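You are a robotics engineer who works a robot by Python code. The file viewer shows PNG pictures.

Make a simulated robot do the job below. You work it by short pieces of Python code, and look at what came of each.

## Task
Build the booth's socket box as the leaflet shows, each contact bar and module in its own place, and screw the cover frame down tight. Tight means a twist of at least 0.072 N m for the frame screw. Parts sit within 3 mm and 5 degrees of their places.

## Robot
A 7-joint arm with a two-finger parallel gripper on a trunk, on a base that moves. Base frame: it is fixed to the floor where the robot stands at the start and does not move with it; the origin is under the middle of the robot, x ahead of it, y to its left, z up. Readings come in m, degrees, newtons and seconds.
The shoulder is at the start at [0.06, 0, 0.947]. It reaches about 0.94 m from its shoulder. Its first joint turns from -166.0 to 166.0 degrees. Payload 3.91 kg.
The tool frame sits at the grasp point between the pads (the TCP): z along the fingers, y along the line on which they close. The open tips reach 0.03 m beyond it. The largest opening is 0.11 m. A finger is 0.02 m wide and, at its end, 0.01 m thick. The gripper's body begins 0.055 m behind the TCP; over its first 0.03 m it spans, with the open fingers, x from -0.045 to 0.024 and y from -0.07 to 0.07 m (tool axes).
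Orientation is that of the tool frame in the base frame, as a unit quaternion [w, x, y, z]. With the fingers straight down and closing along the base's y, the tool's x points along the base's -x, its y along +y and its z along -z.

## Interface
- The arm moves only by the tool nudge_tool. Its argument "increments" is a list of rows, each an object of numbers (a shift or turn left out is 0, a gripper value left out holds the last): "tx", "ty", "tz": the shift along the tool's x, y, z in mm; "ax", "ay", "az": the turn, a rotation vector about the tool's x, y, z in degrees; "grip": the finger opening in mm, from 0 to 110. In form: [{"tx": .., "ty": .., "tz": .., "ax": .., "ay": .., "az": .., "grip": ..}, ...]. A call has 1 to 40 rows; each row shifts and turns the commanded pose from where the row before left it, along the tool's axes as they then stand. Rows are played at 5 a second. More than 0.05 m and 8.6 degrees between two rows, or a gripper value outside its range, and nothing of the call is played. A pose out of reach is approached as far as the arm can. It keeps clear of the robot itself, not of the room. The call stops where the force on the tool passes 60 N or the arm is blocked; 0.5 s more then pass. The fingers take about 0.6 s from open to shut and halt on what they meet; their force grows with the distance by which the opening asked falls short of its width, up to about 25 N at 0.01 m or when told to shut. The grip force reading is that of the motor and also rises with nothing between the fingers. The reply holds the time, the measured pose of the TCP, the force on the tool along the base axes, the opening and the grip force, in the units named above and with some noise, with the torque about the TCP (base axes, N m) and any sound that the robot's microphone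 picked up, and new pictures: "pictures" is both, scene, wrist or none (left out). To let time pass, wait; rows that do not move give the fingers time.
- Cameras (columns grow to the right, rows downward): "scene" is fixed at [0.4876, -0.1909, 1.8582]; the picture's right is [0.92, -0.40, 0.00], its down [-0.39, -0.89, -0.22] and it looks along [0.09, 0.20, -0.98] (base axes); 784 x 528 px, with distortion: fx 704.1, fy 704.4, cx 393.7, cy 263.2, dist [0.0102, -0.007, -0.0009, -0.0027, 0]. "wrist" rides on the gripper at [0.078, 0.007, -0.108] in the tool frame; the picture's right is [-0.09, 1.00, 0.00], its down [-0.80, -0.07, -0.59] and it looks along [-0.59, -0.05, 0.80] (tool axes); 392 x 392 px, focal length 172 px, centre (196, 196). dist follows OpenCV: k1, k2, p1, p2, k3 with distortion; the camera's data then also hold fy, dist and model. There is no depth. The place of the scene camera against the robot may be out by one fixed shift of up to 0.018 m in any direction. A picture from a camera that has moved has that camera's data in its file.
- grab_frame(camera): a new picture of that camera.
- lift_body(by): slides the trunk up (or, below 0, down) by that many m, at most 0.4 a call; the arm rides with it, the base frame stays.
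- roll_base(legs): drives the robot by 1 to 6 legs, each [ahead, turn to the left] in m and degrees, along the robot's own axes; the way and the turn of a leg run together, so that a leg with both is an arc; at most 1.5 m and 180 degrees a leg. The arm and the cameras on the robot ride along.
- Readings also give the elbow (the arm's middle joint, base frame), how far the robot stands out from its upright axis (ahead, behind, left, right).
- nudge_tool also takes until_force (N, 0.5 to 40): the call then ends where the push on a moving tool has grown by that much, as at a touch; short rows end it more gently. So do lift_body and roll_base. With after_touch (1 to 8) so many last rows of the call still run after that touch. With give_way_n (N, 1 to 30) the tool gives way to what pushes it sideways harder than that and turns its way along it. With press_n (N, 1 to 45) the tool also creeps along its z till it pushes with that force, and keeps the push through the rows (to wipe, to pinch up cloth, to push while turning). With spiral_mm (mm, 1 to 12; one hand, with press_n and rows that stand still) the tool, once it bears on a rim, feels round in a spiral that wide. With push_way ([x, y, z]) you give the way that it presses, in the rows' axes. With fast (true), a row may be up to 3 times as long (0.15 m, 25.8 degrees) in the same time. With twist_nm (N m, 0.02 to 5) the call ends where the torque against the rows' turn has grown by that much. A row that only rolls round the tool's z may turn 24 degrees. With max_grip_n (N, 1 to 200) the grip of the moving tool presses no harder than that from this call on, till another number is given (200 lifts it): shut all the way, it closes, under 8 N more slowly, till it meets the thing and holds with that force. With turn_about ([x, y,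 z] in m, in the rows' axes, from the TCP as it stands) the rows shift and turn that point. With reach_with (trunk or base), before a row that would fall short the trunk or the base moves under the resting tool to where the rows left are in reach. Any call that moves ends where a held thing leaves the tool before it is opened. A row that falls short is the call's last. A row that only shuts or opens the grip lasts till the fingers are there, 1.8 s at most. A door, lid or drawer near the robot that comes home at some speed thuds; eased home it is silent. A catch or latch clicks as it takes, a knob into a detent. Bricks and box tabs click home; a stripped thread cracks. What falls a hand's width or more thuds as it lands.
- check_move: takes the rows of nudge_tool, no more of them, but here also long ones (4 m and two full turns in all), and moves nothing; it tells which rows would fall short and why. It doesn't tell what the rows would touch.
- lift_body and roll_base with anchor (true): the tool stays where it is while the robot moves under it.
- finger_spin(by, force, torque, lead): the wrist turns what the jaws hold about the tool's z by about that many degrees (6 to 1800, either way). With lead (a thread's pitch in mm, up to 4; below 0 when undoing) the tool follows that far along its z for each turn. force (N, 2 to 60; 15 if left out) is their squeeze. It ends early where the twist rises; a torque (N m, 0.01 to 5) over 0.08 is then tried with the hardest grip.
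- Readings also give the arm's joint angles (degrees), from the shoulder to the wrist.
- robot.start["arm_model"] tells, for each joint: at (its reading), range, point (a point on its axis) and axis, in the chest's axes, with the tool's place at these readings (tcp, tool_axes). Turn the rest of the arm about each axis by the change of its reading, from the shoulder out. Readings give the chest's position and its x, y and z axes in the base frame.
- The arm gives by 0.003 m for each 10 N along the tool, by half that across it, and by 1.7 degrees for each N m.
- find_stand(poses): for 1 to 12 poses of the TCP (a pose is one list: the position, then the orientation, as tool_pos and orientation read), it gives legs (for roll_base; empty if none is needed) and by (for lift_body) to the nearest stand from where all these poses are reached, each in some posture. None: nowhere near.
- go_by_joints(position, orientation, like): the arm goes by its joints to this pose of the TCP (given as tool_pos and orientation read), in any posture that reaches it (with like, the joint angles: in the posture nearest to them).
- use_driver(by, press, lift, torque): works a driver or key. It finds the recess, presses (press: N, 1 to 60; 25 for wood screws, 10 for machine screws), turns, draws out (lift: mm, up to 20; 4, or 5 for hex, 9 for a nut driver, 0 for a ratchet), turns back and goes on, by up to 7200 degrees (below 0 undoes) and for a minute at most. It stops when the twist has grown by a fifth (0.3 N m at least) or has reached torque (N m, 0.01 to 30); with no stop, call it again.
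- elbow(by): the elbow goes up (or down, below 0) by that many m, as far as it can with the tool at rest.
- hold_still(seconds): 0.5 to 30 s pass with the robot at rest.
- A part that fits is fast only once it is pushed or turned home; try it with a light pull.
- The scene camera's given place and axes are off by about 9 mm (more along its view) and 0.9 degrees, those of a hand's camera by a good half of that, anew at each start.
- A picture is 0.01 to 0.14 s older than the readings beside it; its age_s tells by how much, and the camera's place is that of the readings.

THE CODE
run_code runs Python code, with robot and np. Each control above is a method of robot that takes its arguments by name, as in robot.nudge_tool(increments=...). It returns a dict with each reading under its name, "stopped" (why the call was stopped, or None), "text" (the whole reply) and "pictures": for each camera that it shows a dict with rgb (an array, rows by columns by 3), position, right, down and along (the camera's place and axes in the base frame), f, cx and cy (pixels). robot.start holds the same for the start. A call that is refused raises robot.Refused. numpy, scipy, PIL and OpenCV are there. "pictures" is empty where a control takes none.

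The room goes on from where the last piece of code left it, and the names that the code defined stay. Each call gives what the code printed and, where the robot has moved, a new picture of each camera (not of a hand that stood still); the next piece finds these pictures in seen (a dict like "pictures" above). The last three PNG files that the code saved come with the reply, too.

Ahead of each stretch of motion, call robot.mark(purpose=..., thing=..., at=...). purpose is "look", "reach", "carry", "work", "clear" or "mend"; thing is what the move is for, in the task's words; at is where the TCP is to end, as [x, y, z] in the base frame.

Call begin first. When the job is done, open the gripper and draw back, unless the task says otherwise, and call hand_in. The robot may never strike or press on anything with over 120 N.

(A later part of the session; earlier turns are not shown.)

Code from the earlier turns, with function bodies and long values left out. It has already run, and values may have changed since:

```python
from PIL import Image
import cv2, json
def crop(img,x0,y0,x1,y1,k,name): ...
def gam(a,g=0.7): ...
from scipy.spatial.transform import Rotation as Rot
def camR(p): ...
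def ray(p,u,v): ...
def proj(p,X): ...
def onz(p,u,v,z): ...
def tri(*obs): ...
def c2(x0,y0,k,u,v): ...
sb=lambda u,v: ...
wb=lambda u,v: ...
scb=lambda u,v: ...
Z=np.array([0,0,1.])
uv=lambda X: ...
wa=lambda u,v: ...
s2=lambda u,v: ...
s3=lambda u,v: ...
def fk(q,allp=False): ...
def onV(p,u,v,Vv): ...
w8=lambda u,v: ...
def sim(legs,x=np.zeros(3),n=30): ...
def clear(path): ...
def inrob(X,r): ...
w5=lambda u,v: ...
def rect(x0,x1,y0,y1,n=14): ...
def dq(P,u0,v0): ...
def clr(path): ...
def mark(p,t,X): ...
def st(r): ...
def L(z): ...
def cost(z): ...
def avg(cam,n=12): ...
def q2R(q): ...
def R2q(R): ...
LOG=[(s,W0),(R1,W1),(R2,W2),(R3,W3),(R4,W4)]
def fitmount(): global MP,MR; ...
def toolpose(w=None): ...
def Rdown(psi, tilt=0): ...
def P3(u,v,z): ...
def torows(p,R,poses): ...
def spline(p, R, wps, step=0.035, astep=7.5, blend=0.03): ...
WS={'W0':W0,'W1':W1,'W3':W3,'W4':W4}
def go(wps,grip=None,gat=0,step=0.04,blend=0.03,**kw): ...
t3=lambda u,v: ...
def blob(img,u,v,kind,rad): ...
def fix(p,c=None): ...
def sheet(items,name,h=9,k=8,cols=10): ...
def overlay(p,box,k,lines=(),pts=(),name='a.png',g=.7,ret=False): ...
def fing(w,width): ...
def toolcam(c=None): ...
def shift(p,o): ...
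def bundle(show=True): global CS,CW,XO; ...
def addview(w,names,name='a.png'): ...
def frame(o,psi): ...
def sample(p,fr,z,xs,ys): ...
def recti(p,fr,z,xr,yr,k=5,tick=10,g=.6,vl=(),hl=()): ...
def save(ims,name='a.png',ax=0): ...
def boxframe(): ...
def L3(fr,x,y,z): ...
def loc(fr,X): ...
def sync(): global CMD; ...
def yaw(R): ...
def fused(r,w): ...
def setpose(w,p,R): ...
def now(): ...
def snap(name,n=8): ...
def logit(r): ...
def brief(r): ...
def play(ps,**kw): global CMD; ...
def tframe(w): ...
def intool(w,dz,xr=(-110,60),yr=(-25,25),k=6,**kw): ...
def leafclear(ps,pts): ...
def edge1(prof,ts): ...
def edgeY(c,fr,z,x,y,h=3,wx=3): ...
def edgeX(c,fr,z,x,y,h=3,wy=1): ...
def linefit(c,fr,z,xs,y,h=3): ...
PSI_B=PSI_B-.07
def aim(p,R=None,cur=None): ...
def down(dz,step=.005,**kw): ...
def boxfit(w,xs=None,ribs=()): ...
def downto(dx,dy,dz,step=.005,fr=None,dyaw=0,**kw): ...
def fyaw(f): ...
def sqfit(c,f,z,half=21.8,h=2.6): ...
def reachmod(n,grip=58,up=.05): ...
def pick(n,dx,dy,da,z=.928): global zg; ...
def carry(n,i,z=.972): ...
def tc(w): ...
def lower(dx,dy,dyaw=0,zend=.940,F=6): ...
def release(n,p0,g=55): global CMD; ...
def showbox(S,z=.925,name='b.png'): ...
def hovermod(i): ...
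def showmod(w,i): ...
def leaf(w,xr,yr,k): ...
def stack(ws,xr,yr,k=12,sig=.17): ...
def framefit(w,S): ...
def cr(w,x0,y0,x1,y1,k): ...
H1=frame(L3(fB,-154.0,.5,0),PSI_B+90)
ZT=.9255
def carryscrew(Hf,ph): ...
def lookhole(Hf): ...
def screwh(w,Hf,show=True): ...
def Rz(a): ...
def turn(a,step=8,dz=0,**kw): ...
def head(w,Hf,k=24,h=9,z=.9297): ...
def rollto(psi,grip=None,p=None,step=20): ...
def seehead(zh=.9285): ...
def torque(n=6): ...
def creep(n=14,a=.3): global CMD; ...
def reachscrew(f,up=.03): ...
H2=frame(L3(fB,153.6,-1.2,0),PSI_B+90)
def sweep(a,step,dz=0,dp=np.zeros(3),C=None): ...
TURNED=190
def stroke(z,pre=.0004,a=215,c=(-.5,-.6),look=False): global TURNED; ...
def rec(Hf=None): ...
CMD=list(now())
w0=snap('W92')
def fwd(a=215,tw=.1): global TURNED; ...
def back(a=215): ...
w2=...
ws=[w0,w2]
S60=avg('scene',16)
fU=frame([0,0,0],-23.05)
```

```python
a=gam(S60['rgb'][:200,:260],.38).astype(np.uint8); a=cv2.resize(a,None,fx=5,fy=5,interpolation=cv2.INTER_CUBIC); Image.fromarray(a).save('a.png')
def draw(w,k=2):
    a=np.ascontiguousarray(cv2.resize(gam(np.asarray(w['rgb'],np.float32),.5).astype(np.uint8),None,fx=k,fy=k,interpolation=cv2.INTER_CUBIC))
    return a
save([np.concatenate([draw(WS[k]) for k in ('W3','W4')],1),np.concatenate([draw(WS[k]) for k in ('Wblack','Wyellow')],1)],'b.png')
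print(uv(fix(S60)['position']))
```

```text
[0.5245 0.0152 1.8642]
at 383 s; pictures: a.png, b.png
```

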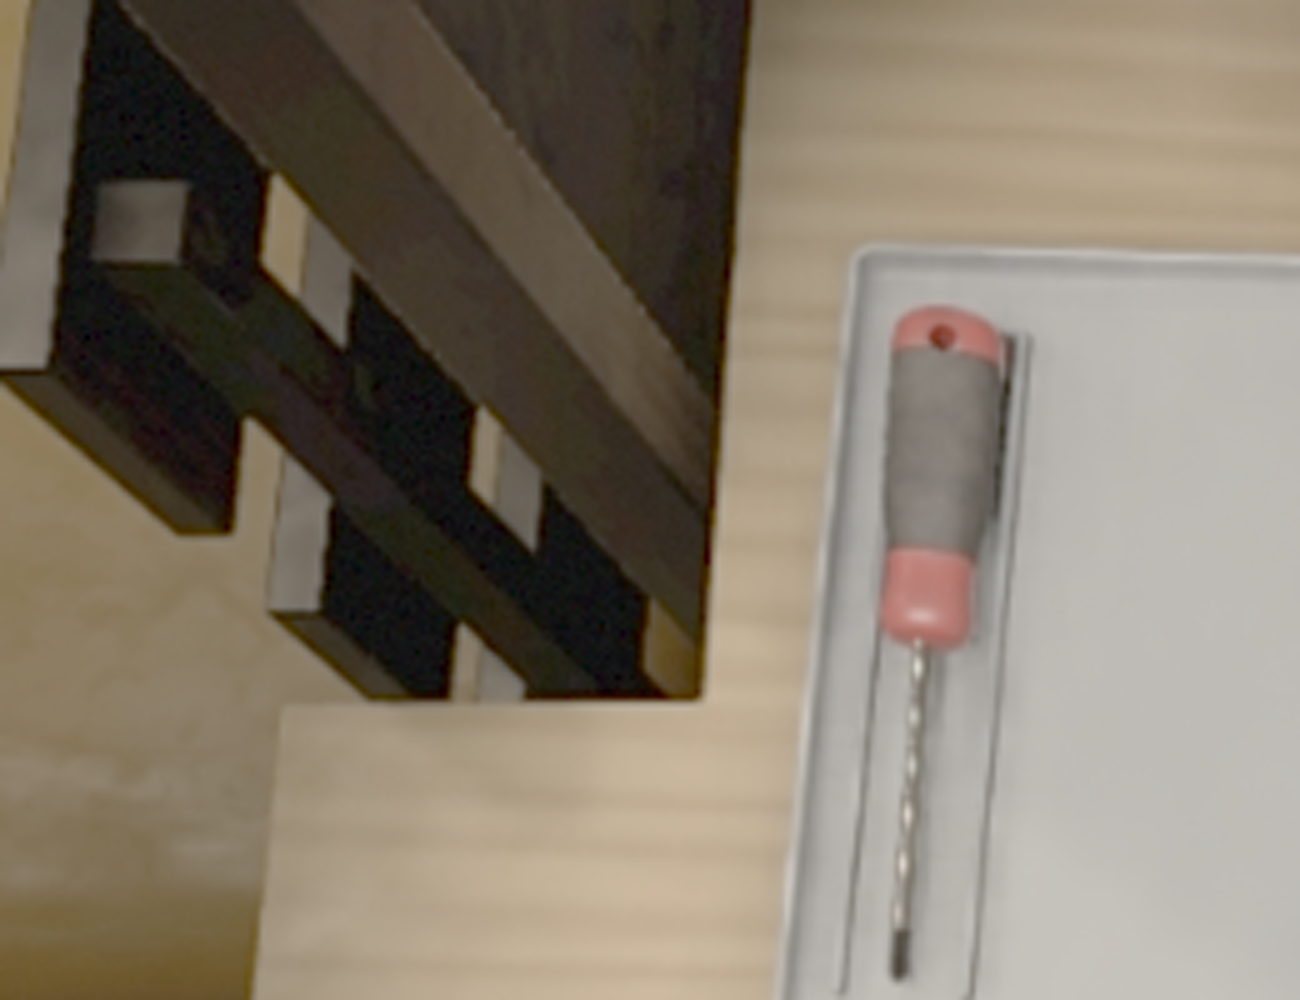

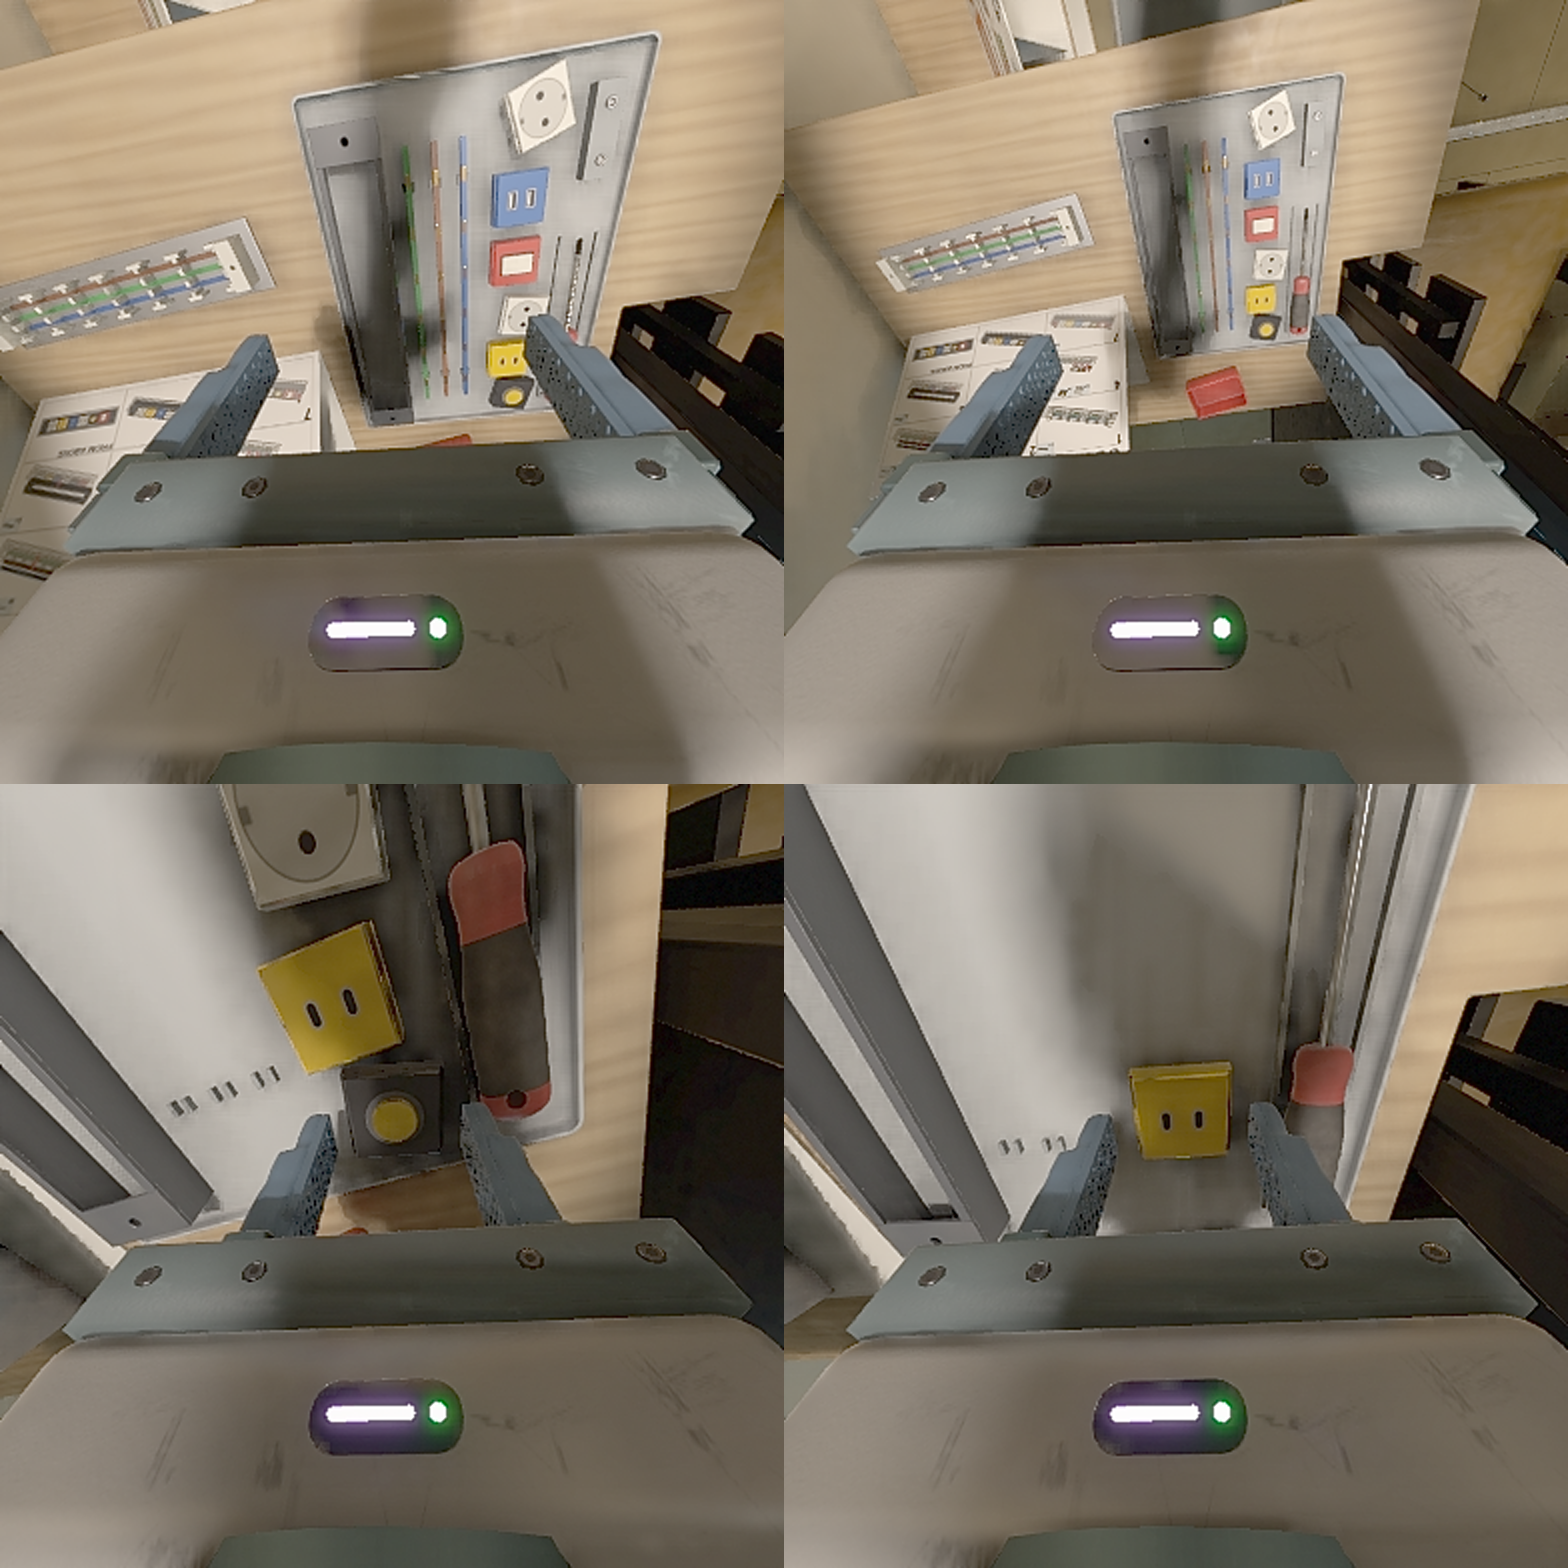

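```python
Sf=fix(S60); Wb_=fix(WS['Wblack']); Wy_=fix(WS['Wyellow']); W4_=fix(WS['W4'])
def bear(p,u,v):
    o,d=ray(p,u,v); o=uv(o)[:2]; d=uv(d)[:2]; return o,d/np.linalg.norm(d)
def isect(a,b):
    t=np.linalg.solve(np.c_[a[1],-b[1]],b[0]-a[0]); return a[0]+a[1]*t[0]
sl=[((130,0),(700,640)),((295,0),(710,515)),((415,0),(718,410))]
wl=[((665,905),(780,897)),((665,940),(780,945)),((655,1020),(780,1063))]
for s in sl: print('S',[np.round(np.degrees(np.arctan2(*bear(Sf,x/5-.4,y/5-.4)[1][::-1])),1) for x,y in s])
for s in wl: print('W',[np.round(np.degrees(np.arctan2(*bear(Wb_,x/2,(y-784)/2)[1][::-1])),1) for x,y in s])
for s in sl:
    print([np.round(isect(bear(Sf,s[1][0]/5,s[1][1]/5),bear(Wb_,w_[1][0]/2,(w_[1][1]-784)/2)),3) for w_ in wl])
save([np.concatenate([cv2.resize(gam(np.asarray(WS[k]['rgb'],np.float32)[0:290,270:],.3).astype(np.uint8),None,fx=3,fy=3,interpolation=cv2.INTER_CUBIC) for k in ('W3','W4','Wblack','Wyellow')],1)],'b.png')
save([recti(c,fU,.9015,(190,260),(310,550),k=5,tick=10,g=.55,vl=(225,)) for c in (Sf,Wb_,Wy_,fix(WS['WwhiteA']))],'a.png',1)
```

```text
S [np.float64(131.8), np.float64(131.6)]
S [np.float64(129.2), np.float64(129.1)]
S [np.float64(127.1), np.float64(127.1)]
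W [np.float64(163.3), np.float64(163.3)]
W [np.float64(157.3), np.float64(157.5)]
W [np.float64(143.5), np.float64(143.9)]
[array([0.107, 0.486]), array([0.083, 0.512]), array([-0.055,  0.668])]
[array([0.154, 0.471]), array([0.14 , 0.488]), array([0.068, 0.578])]
[array([0.187, 0.461]), array([0.179, 0.473]), array([0.137, 0.527])]
at 383 s; pictures: b.png, a.png
```

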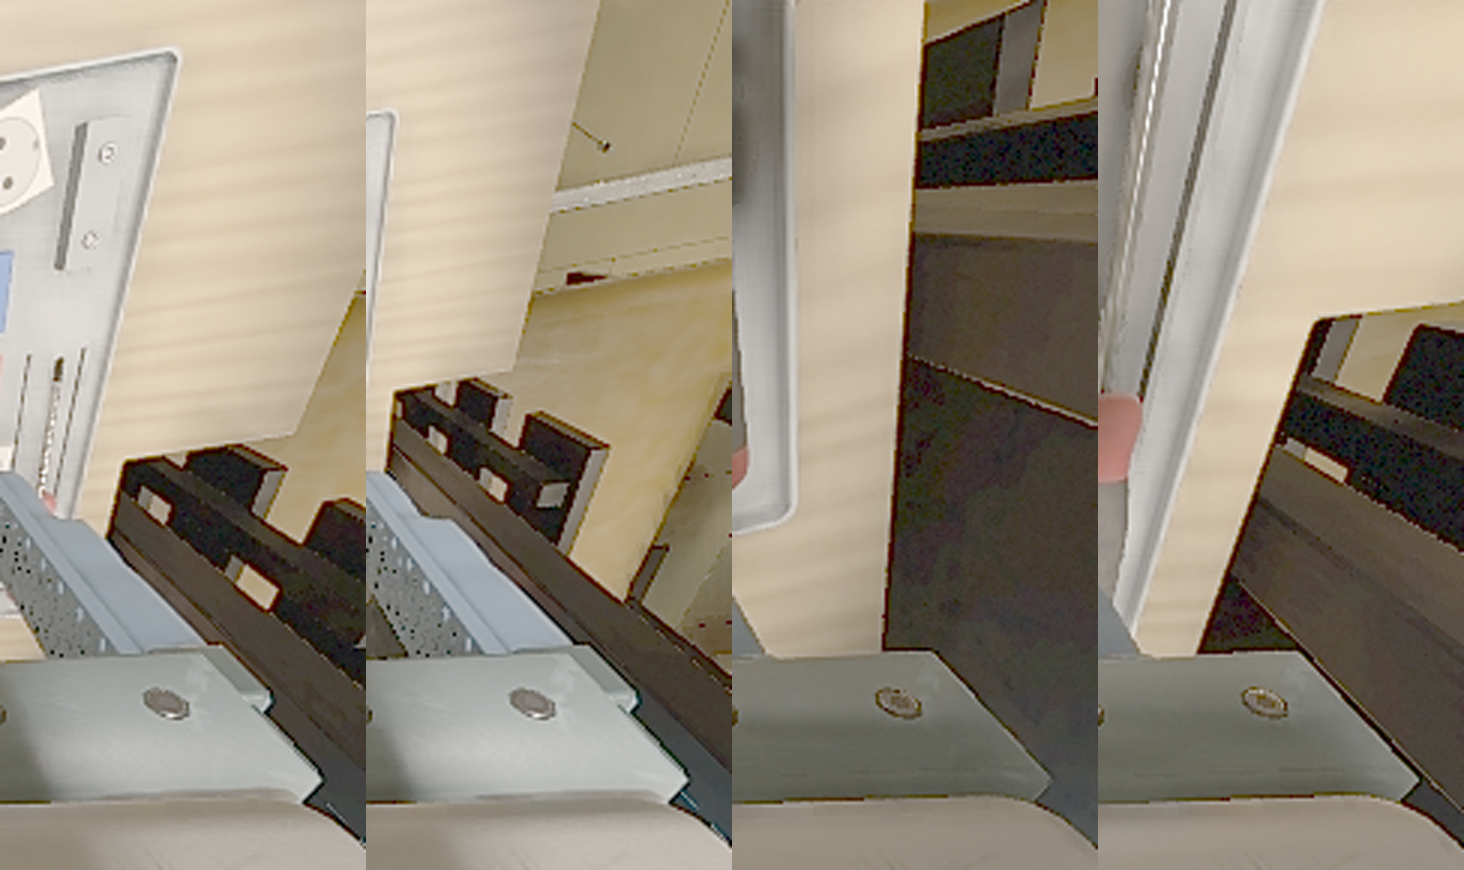

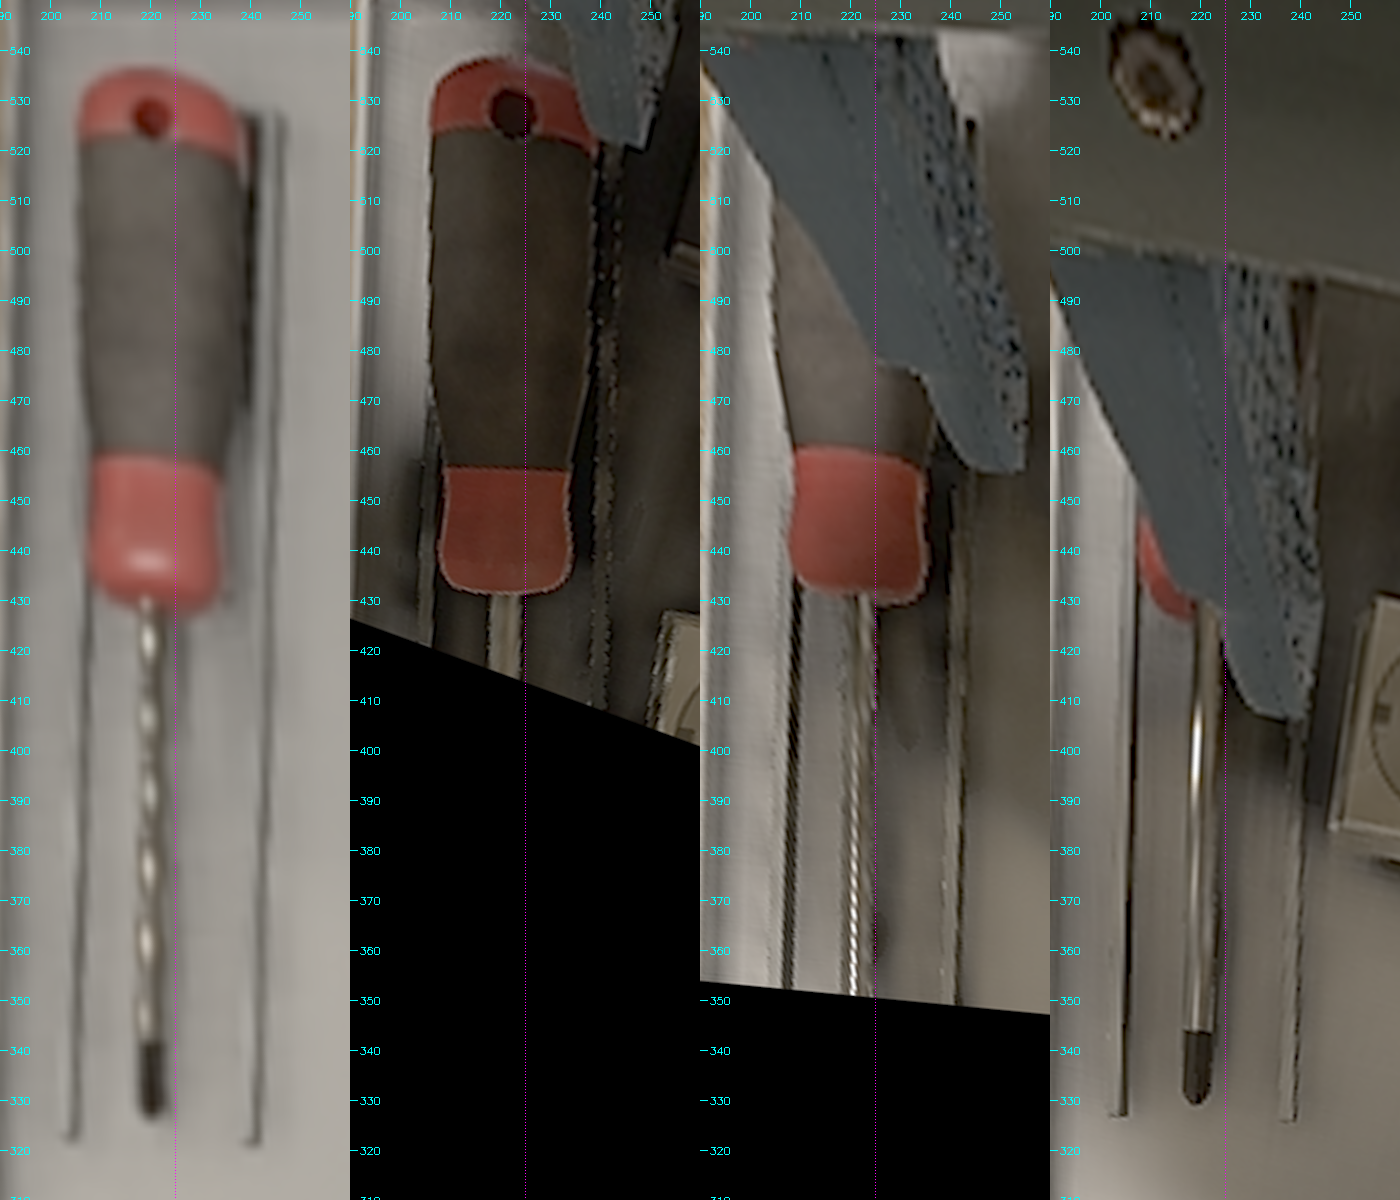

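```python
mark('clear','frame screw',CMD[0]+.11*Z)
r=robot.lift_body(by=.11); logit(r); CMD=[CMD[0]+.11*Z,CMD[1]]; brief(r); CMD=list(now())
RD=Rdown(65.45,-45); PD=P3(.2224,.505,.9208)
wps=[(P3(.50,.33,1.07),Rdown(75,-10)),(P3(.235,.47,1.03),Rdown(65.45,-40)),(PD+.045*Z,RD)]
ps=spline(*CMD,wps,step=.045,blend=.06)+[[PD,RD,None]]
print(len(ps),leafclear(ps)); print(robot.check_move(increments=torows(*CMD,ps))['text'])
```

```text
t 385.4 uvz [0.8799 0.3191 1.0653] err [ 0.   0.3 -0.7] [ 0.05 -0.25 -0.16] F [0.2, 0.3, -0.1] T [0.04, 0.02, 0.02] w 0.0145 0.1 q [  36.   61.  -48.   49.   41.   83. -104.] chest 1.1231 []
Traceback (most recent call last):
  File "code109", line 6, in <module>
    print(len(ps),leafclear(ps)); print(robot.check_move(increments=torows(*CMD,ps))['text'])
                  ~~~~~~~~~^^^^
TypeError: leafclear() missing 1 required positional argument: 'pts'
at 385 s; pictures: scene, wrist
```

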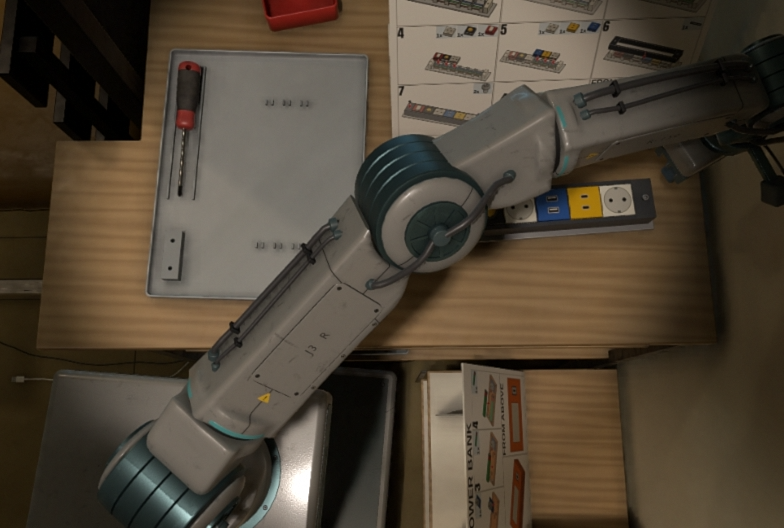

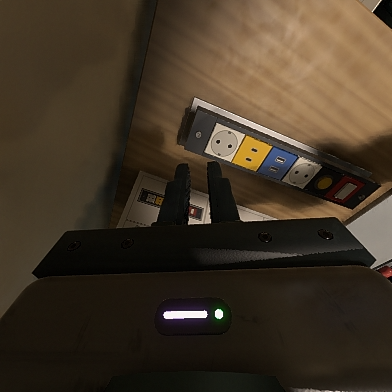

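```python
S61=avg('scene',16); snap('W95')
pts=np.array([[x,y,z] for x in(-.05,.05) for y in(-.07,.07) for z in(-.055,-.24)]+[[0,0,.03]])
print(len(ps),leafclear(ps,pts)); print(robot.check_move(increments=torows(*CMD,ps))['text'])
TH=42.2; TIP=np.array([-.004,0,.024])+.162*np.array([np.sin(np.radians(TH)),0,np.cos(np.radians(TH))])
def cone(X,rel): R=Rdown(-23.05+rel,TH); return [X-R@TIP,R,None]
X1=L3(H1,-1.2,-1.0,.926); X2=L3(H2,.3,-.5,.926)
seq=[[w_[0],w_[1],None] for w_ in wps]+[[PD,RD,None],[PD+.08*Z,RD,None],cone(X1+.03*Z,90)]+[cone(X1,a) for a in (90,60,30,0,-30,-60)]+[cone(X1+.03*Z,-60),cone(X2+.03*Z,85)]+[cone(X2,a) for a in (85,60,30,0,-30,-45,-60)]
print(robot.check_move(increments=torows(*CMD,seq))['text'])
```

```text
20 0.09502150798367852
every row is in reach
would fall short: row 12, 13, 14, 15, 16, 17, 18, 19, 20, 21 (row 12: joint 1, 5 at its end (1 is at the shoulder); short by 0.004 m and 4.0 degrees; another posture of the arm reaches the last pose; with reach_with the robot looks for a place from which the rows are in reach)
at 385 s; pictures: scene, wrist
```

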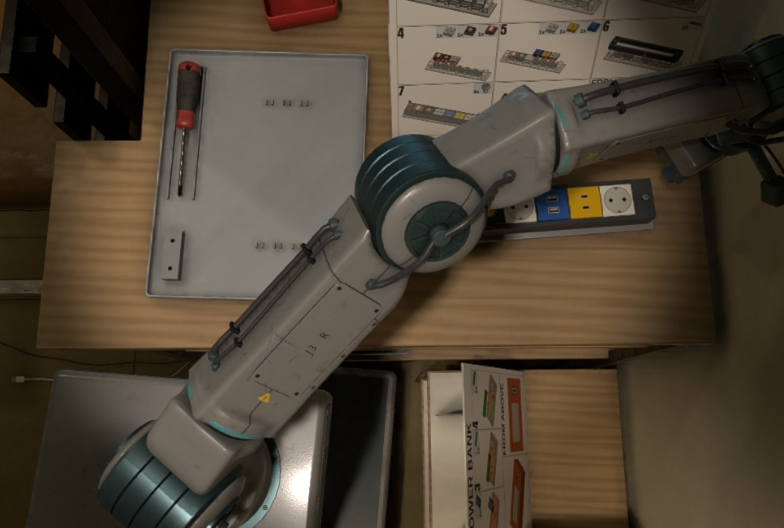

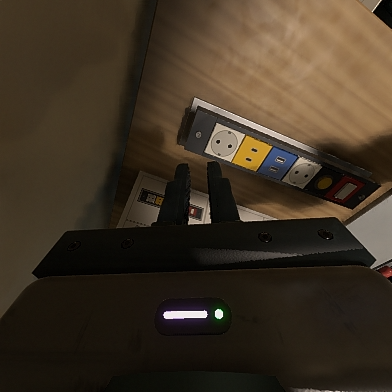

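```python
from scipy.optimize import least_squares
r0=LOG[-1][0]; CH=np.array(r0['chest position']); CA=Rot.from_matrix(np.array(r0['chest axes']).T).as_matrix()
def ikq(p,R,q,zc,sw=0):
    c=np.array([CH[0],CH[1],zc])
    def f(x):
        pp,RR,P=fk(x,True); s,e,w=P[1],P[3],P[5]; n=np.cross(w-s,[0,0,1]); n/=np.linalg.norm(n)
        return np.r_[(CA@pp+c-p)*1000,Rot.from_matrix(R.T@CA@RR).as_rotvec(degrees=True)*5,((e-s)@n-sw)*100,(x-q)*.003]
    s=least_squares(f,q); return s.x,np.abs(s.fun[:6]).max()
for nm,X,rng,zs,q0 in (('H1',X1,range(30,-131,-20),(1.12,1.0),[30,20,0,100,0,40,0]),('H2',X2,range(90,-71,-20),(1.12,1.0),[60,40,0,70,0,40,0])):
    for zc in zs:
        q=np.array(q0,float); print(nm,zc)
        for a in rng:
            c=cone(X,a); q,e=ikq(c[0],c[1],q,zc); print('  ',a,np.round(q),round(e,1))
pre=[[w_[0],w_[1],None] for w_ in wps]+[[PD,RD,None],[PD+.08*Z,RD,None]]
seq=pre+[cone(X1+.03*Z,0)]+[cone(X1,a) for a in (0,-30,-60,-90,-110)]+[cone(X1+.03*Z,-110),cone((X1+X2)/2+.03*Z,-20),cone(X2+.03*Z,85)]
print(robot.check_move(increments=torows(*CMD,seq))['text'])
seq=pre+[cone(X1+.03*Z,0),cone(X2+.03*Z,85)]+[cone(X2,a) for a in (85,60,30,0,-30,-45,-60)]
print(robot.check_move(increments=torows(*CMD,seq))['text'])
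```

```text
H1 1.12
   30 [171.  -1. 148. 140. -83.  21. 109.] 0.0
   10 [374.   6. 359. 133. -68.  39. 115.] 0.0
   -10 [373.  12. 360. 124. -56.  54. 122.] 0.0
   -30 [373.  19. 360. 114. -46.  66. 129.] 0.0
   -50 [375.  25. 360. 104. -36.  78. 137.] 0.0
   -70 [379.  31. 360.  94. -28.  88. 146.] 0.0
   -90 [384.  35. 360.  87. -19.  96. 156.] 0.0
   -110 [389.  38. 360.  82.  -9. 101. 168.] 0.0
   -130 [394.  39. 360.  80.   1. 103. 181.] 0.0
H1 1.0
   30 [ 22. -11.   0. 128. -42.  33.  63.] 0.0
   10 [ 15.  -5.   0. 122. -49.  50.  89.] 0.0
   -10 [ 13.   3.  -0. 114. -47.  66. 104.] 0.0
   -30 [ 13.  11.  -0. 104. -42.  80. 116.] 0.0
   -50 [ 15.  18.  -0.  94. -36.  92. 127.] 0.0
   -70 [ 19.  24.  -0.  84. -28. 103. 138.] 0.0
   -90 [ 24.  29.  -0.  76. -20. 112. 151.] 0.0
   -110 [ 29.  33.  -0.  71. -10. 118. 165.] 0.0
   -130 [ 34.  34.  -0.  69.   1. 119. 182.] 0.0
H2 1.12
   90 [ 66.  42.   0.  75.  48.  57. -95.] 0.0
   70 [ 63.  35.  -0.  87.  52.  39. -84.] 0.0
   50 [ 58.  31.  -0.  95.  47.  21. -62.] 0.0
   30 [ 52.  30.  -0.  97. -11.  12.  13.] 0.0
   10 [ 47.  32.  -0.  93. -50.  25.  70.] 0.0
   -10 [ 42.  36.   0.  85. -52.  43.  87.] 0.0
   -30 [ 40.  44.   0.  71. -47.  62.  97.] 0.0
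   -50 [ 40.  54.   0.  51. -42.  83. 104.] 0.0
   -70 [ 41.  74.   0.  12. -40. 109. 106.] 6.3
H2 1.0
   90 [ 66.  37.   0.  63.  43.  69. -82.] 0.0
   70 [ 63.  29.  -0.  77.  40.  50. -67.] 0.0
   50 [ 58.  24.  -0.  85.  27.  34. -40.] 0.0
   30 [52. 23. -0. 87. -5. 28.  7.] 0.0
   10 [ 47.  25.  -0.  83. -32.  38.  49.] 0.0
   -10 [ 42.  31.  -0.  74. -41.  55.  71.] 0.0
   -30 [ 40.  40.   0.  58. -43.  74.  85.] 0.0
   -50 [ 40.  55.  -0.  30. -42.  98.  91.] 0.0
   -70 [ 40.  65.  -2.  12. -42. 113.  99.] 25.4
every row is in reach
every row is in reach
at 385 s; pictures: scene, wrist
```

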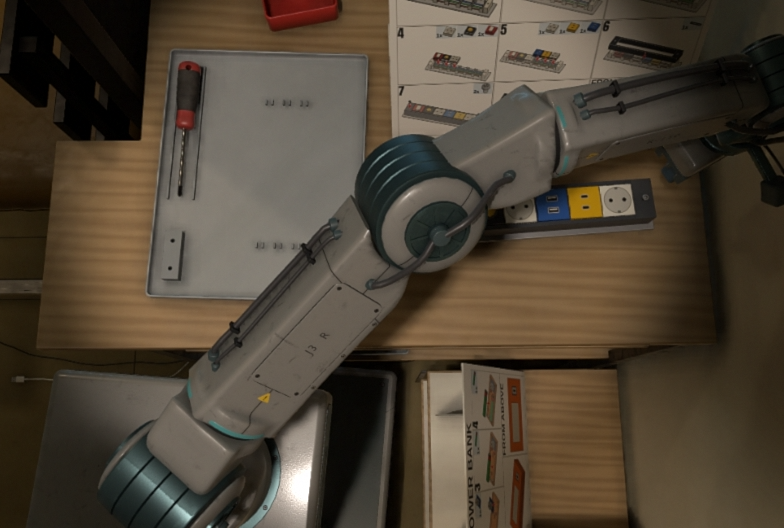

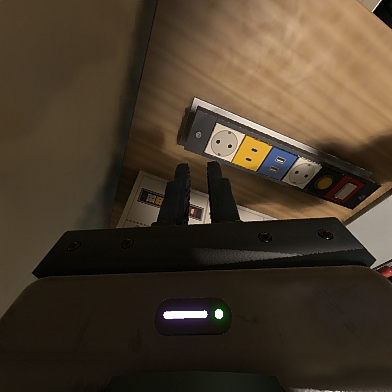

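```python
mark('reach','screwdriver',PD)
r=go(wps,grip=40,gat=4,step=.045,blend=.06)
w=snap('W96'); S62=avg('scene',16); print(uv(np.array(r['elbow'])) if 'elbow' in r else r.keys())
save([recti(c,fU,.9012,(180,265),(310,550),k=5,tick=10,g=.55,vl=(222.4,)) for c in (fix(w),Wb_,fix(WS['WwhiteA']))],'a.png',1)
```

```text
t 389.6 uvz [0.2235 0.5049 0.9661] err [ 1.1 -0.1  0.3] [-0.11  0.21  0.07] F [0.7, -0.7, 0.5] T [-0.01, 0.03, 0.0] w 0.0397 0.2 q [-25.  74. -40.  46.  35. 115.  -8.] chest 1.1251 []
[0.1999 0.3123 1.2019]
at 390 s; pictures: scene, wrist, a.png
```

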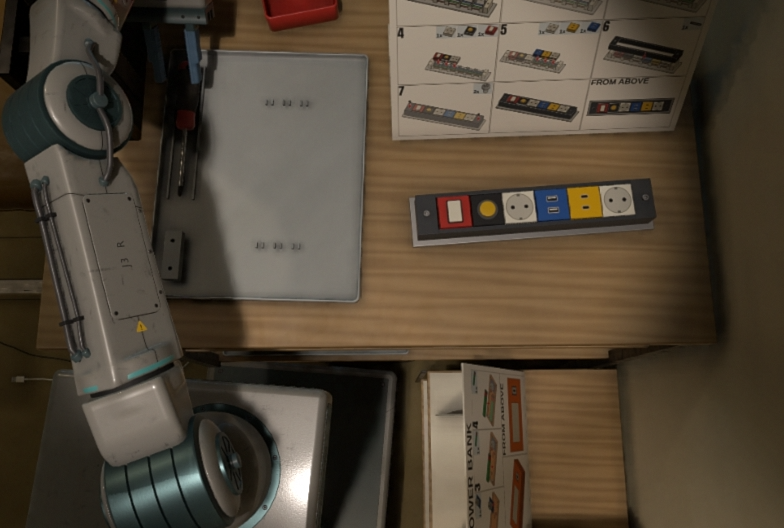

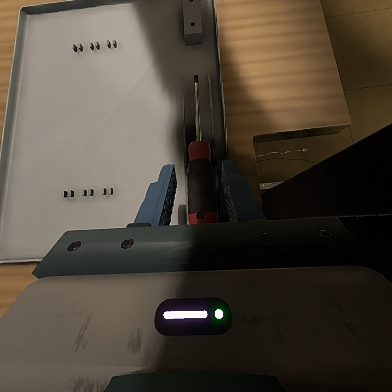

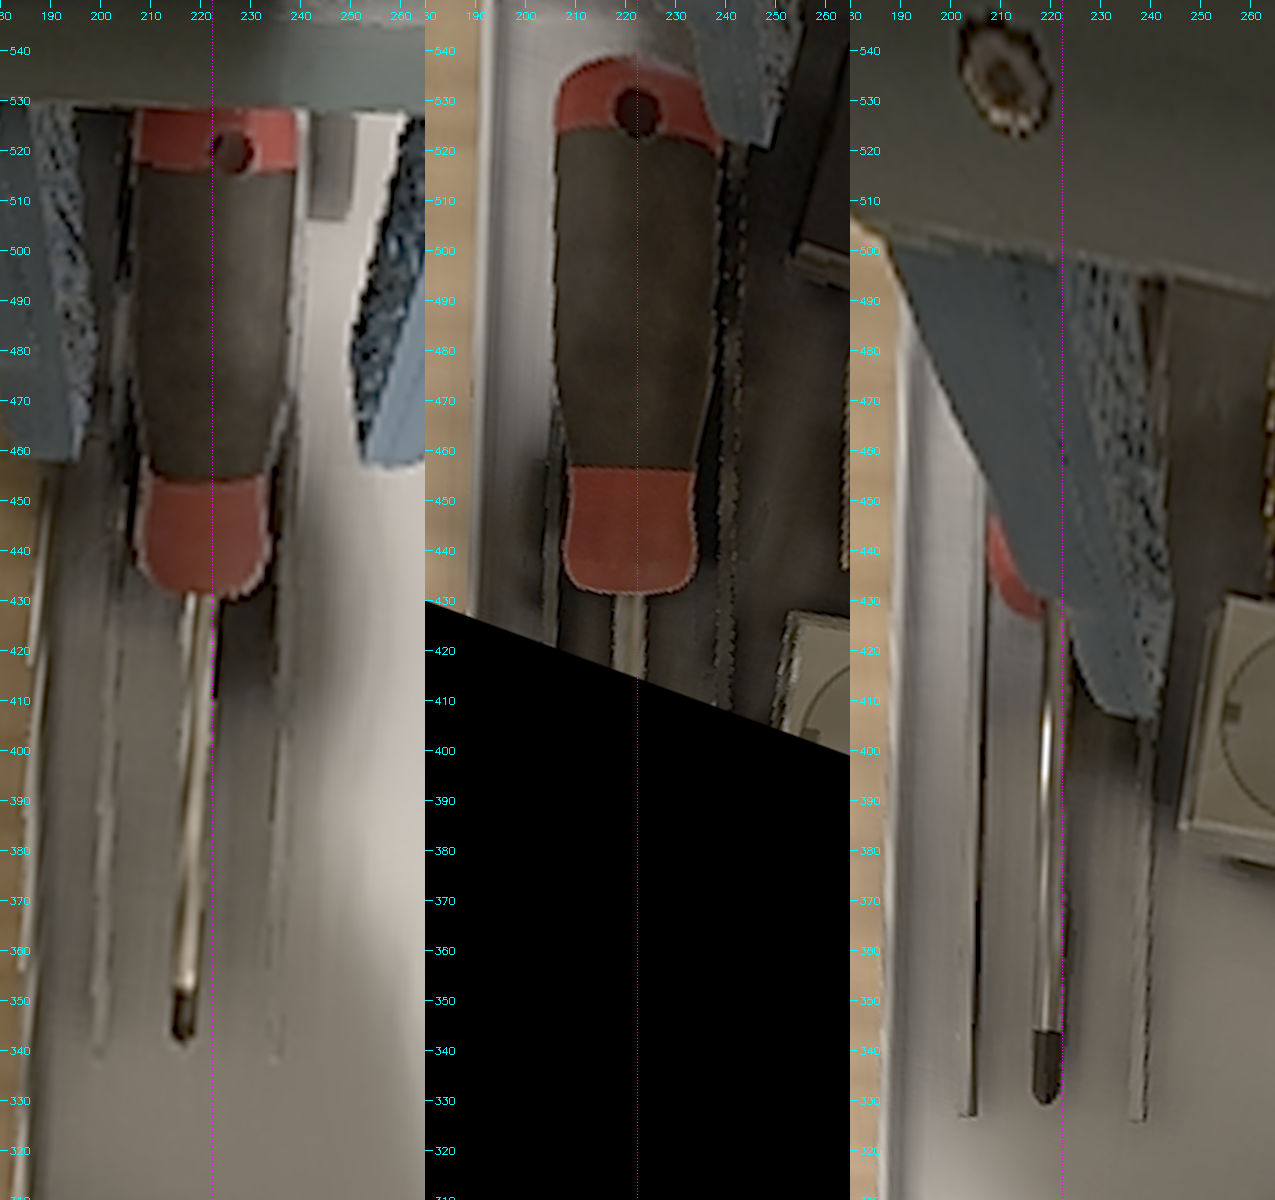

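```python
PD=P3(.2222,.506,.9183)
mark('reach','screwdriver',PD)
r=go([(PD,RD)],grip=37,step=.012,until_force=4)
w=snap('W97')
save([recti(c,fU,.8995,(180,265),(310,550),k=5,tick=10,g=.45,vl=(222.2,)) for c in (fix(w),fix(WS['W96']),fix(WS['WwhiteA']))],'a.png',1)
```

```text
t 392.4 uvz [0.2231 0.5056 0.9181] err [0. 0. 0.] [0. 0. 0.] F [0.7, -0.3, 1.3] T [-0.01, 0.0, 0.0] w 0.0366 0.3 q [-23.  79. -38.  43.  36. 112.  -6.] chest 1.125 ["stopped in row 6: the force on the tool changed by as much as was asked; the commanded pose now lies on the row's line, as far along as the tool got"]
at 392 s; pictures: scene, wrist, a.png
```

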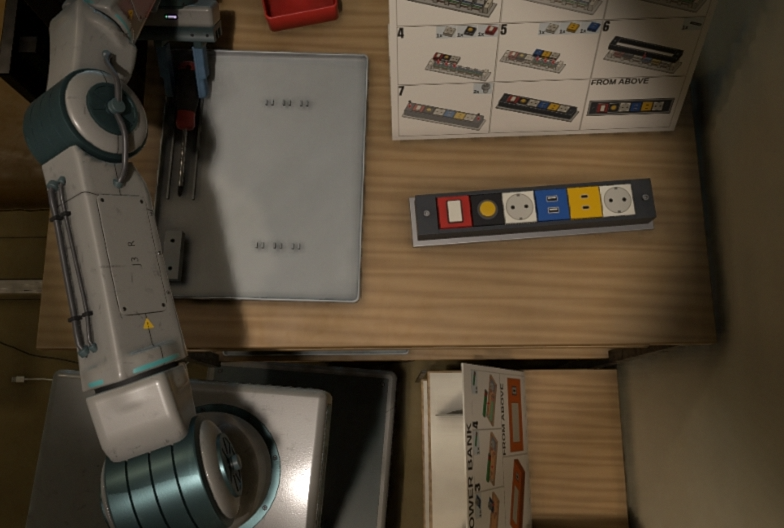

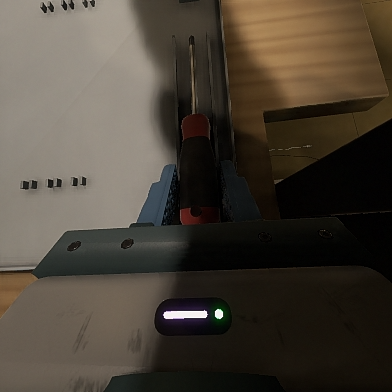

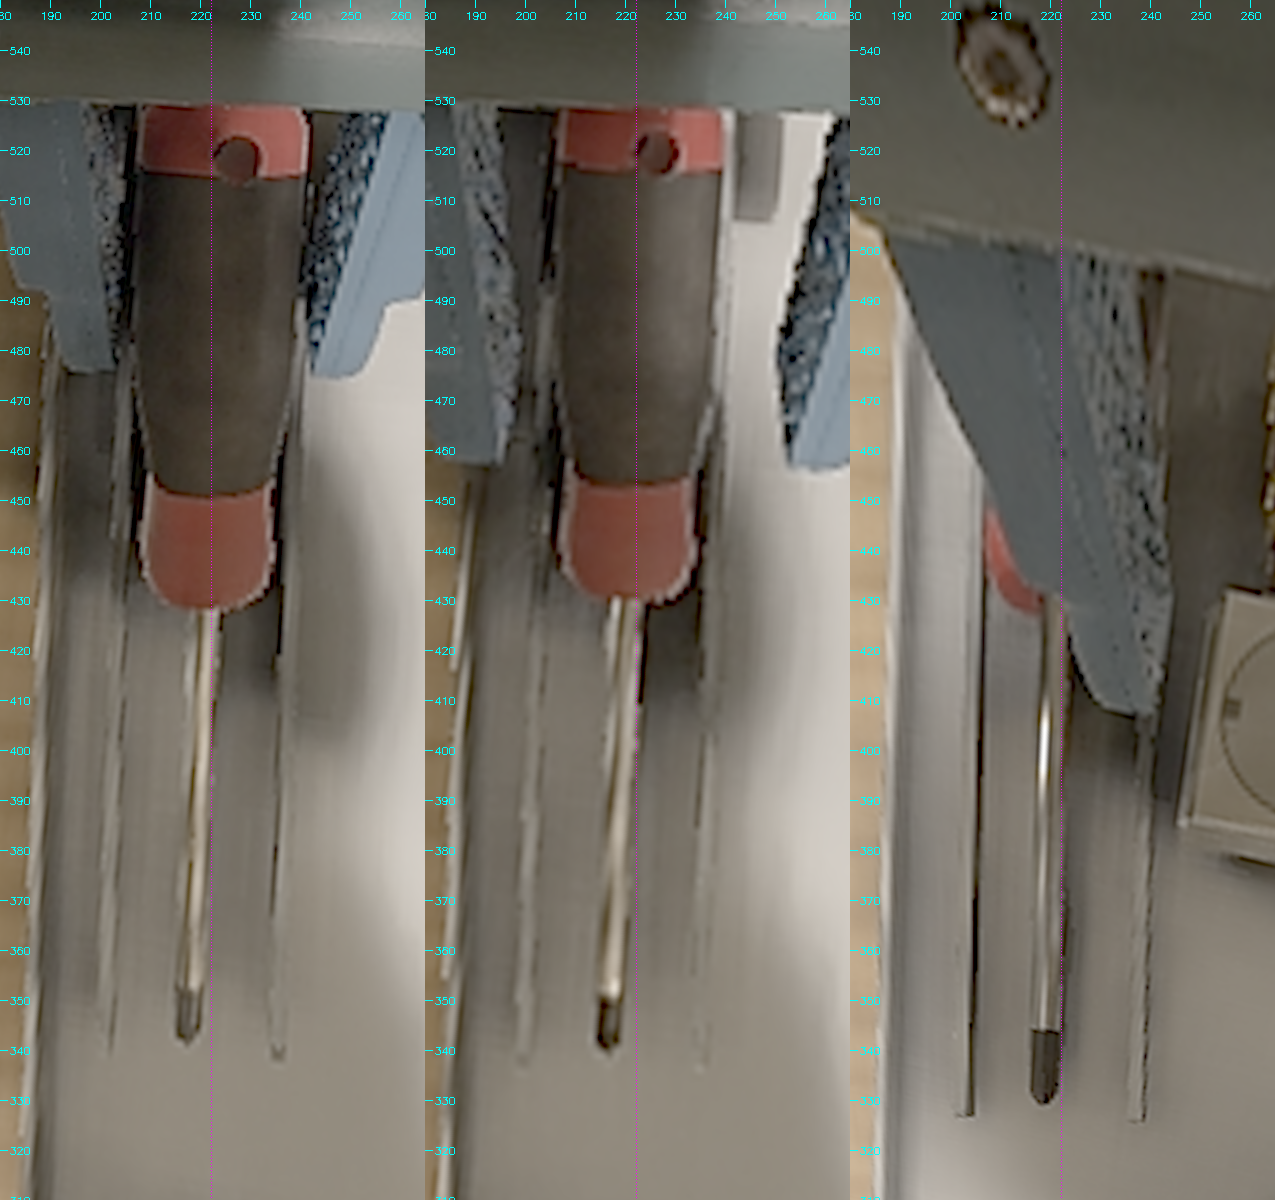

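```python
r=play([[CMD[0]+.0004*Z,CMD[1],None],[CMD[0]+.0004*Z,CMD[1],0]],max_grip_n=200)
PDg=list(now()); wa=snap('W98'); print(r['gripper_width'])
if .026<r['gripper_width']<.034:
    mark('carry','screwdriver',cone(X1+.012*Z,10)[0])
    r=go([(CMD[0]+.03*Z,CMD[1]),(P3(.245,.48,.99),Rdown(65.45,-42))],step=.02)
    wb2=snap('W99')
    save([cv2.resize(gam(x['rgb'][0:240,130:270],.45).astype(np.uint8),None,fx=4,fy=4,interpolation=cv2.INTER_CUBIC) for x in (WS['W97'],wa,wb2)],'a.png',1)
```

```text
t 393.1 uvz [0.2214 0.5063 0.9192] err [-1.7  0.7  0.6] [ 0.07 -0.06 -0.03] F [0.9, 0.5, 0.1] T [0.02, 0.03, 0.01] w 0.0329 25.3 q [-24.  78. -38.  43.  36. 112.  -6.] chest 1.125 []
0.0329
t 394.8 uvz [0.2437 0.4794 0.9917] err [-1.3 -0.6  1.7] [0.21 0.09 0.19] F [0.1, 0.2, 0.1] T [0.06, -0.01, 0.02] w 0.0329 25.3 q [-28.  65. -40.  61.  30. 107. -12.] chest 1.125 []
at 395 s; pictures: scene, wrist, a.png
```

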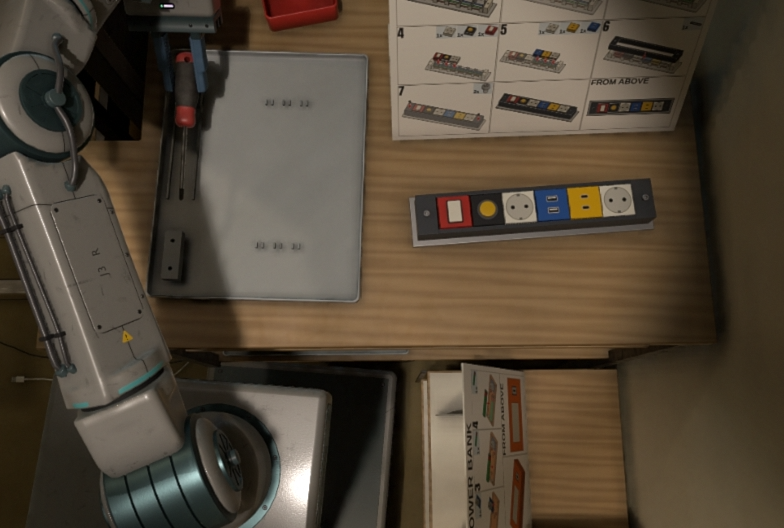

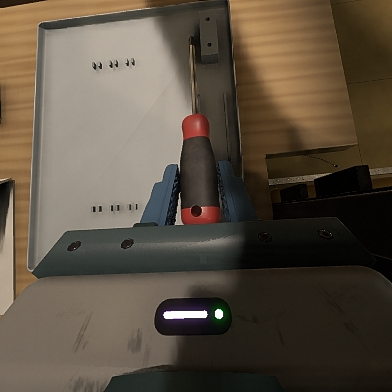

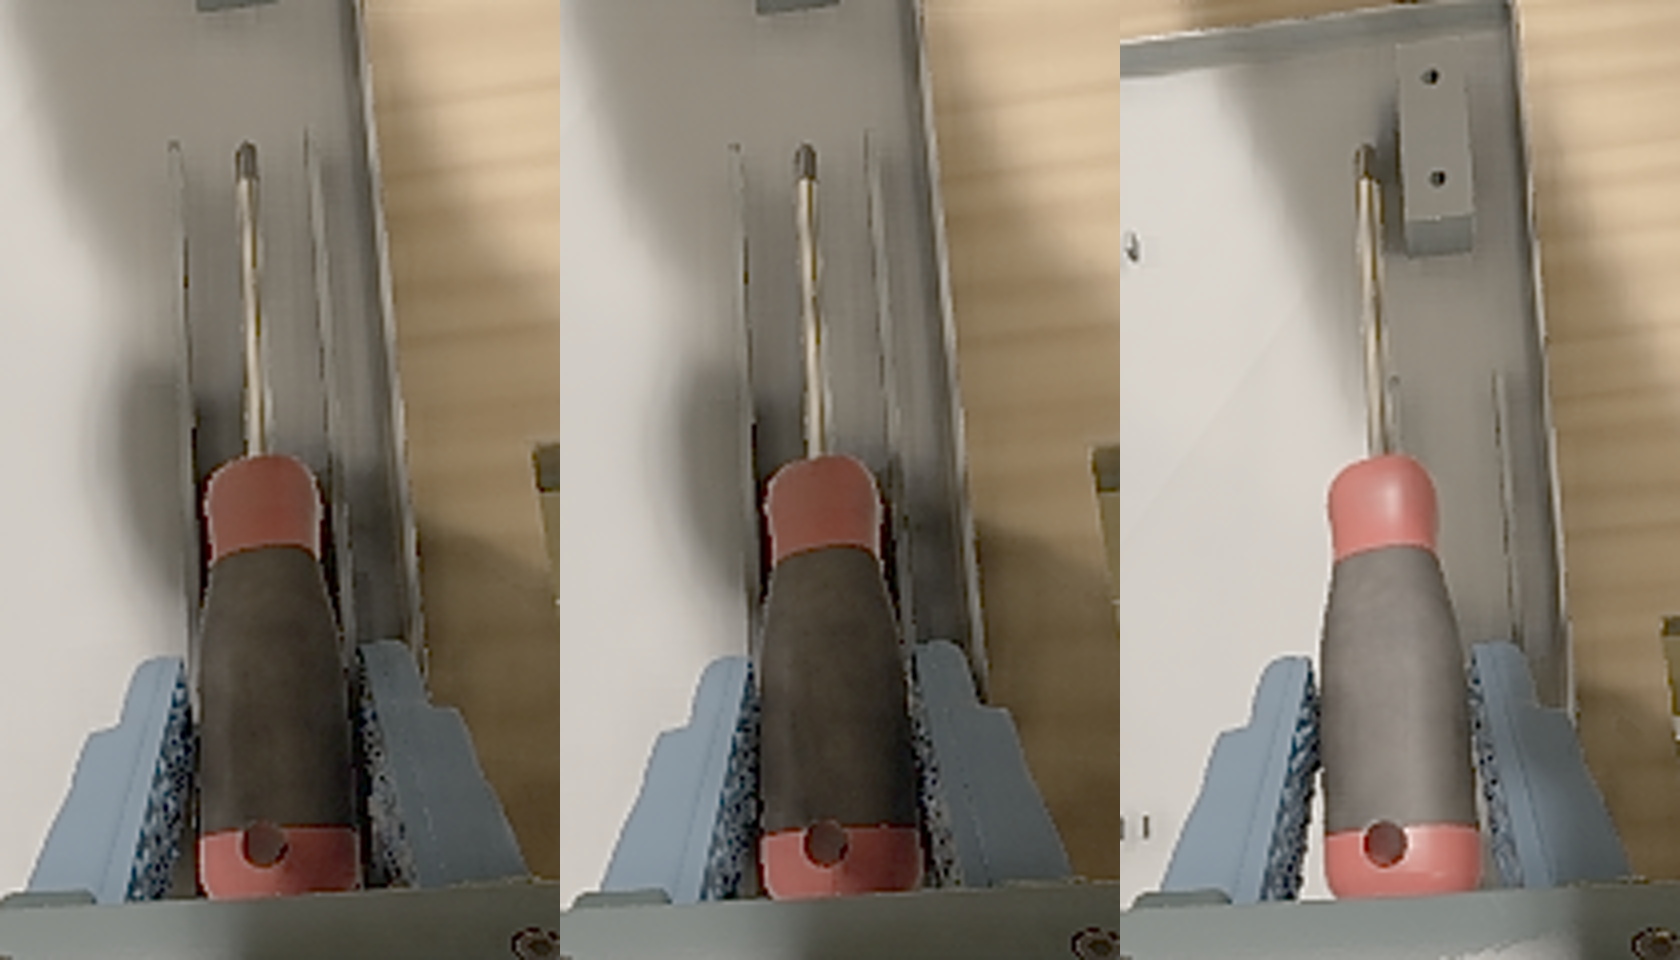

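```python
S63=avg('scene',16)
def ob(c,u,v,z): return (c,*proj(c,P3(u/1000,v/1000,z))[0])
o=[ob(fix(WS['W97']),217.6,341.3,.8995),ob(fix(WS['W96']),216.6,339.8,.8995),ob(fix(WS['WwhiteA']),218.6,329.2,.8995),ob(Sf,220.3,326.5,.9015)]
Xt,res=tri(*o); print(uv(Xt),res)
w=WS['W97']; p7,R7=toolpose(w); print('tip in tool',R7.T@(Xt-p7))
p,R=now(); ft=frame(p,yaw(R)-90)
# views on the tool's y=0 plane (side view), from the scene camera
def side(c,p,R,xr=(-45,125),zr=(-25,160),k=5,y=0,g=.5):
    xs=np.arange(xr[0],xr[1],1/k); zs=np.arange(zr[0],zr[1],1/k); X,Zz=np.meshgrid(xs,zs)
    P=p+(X[...,None]*R[:,0]+Zz[...,None]*R[:,2]+y*R[:,1])/1000
    q=proj(c,P.reshape(-1,3)).reshape(*X.shape,2).astype(np.float32)
    a=np.ascontiguousarray(gam(cv2.remap(np.asarray(c['rgb'],np.float32),q[...,0],q[...,1],cv2.INTER_CUBIC),g).astype(np.uint8))
    for x in range(-40,xr[1],10): cv2.putText(a,str(x),(int((x-xr[0])*k)-8,18),0,.35,(0,255,255),1); a[:7,int((x-xr[0])*k)]=(0,255,255)
    for z in range(-20,zr[1],10): cv2.putText(a,str(z),(9,int((z-zr[0])*k)+4),0,.35,(0,255,255),1); a[int((z-zr[0])*k),:7]=(0,255,255)
    return a
save([side(fix(S63),p,R),side(Sf,p7,R7)],'a.png',1)
# handle silhouette in the wrist picture -> distance of the axis for a given radius
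img=np.asarray(wb2['rgb'],np.float32); c=toolcam()
save([cv2.resize(gam(wb2['rgb'][105:230,170:235],.6).astype(np.uint8),None,fx=10,fy=10,interpolation=cv2.INTER_CUBIC)],'b.png')
```

```text
[0.2168 0.3299 0.8902] [np.float64(0.8), np.float64(0.7), np.float64(0.7), np.float64(0.3)]
tip in tool [0.104  0.0011 0.1446]
at 395 s; pictures: a.png, b.png
```

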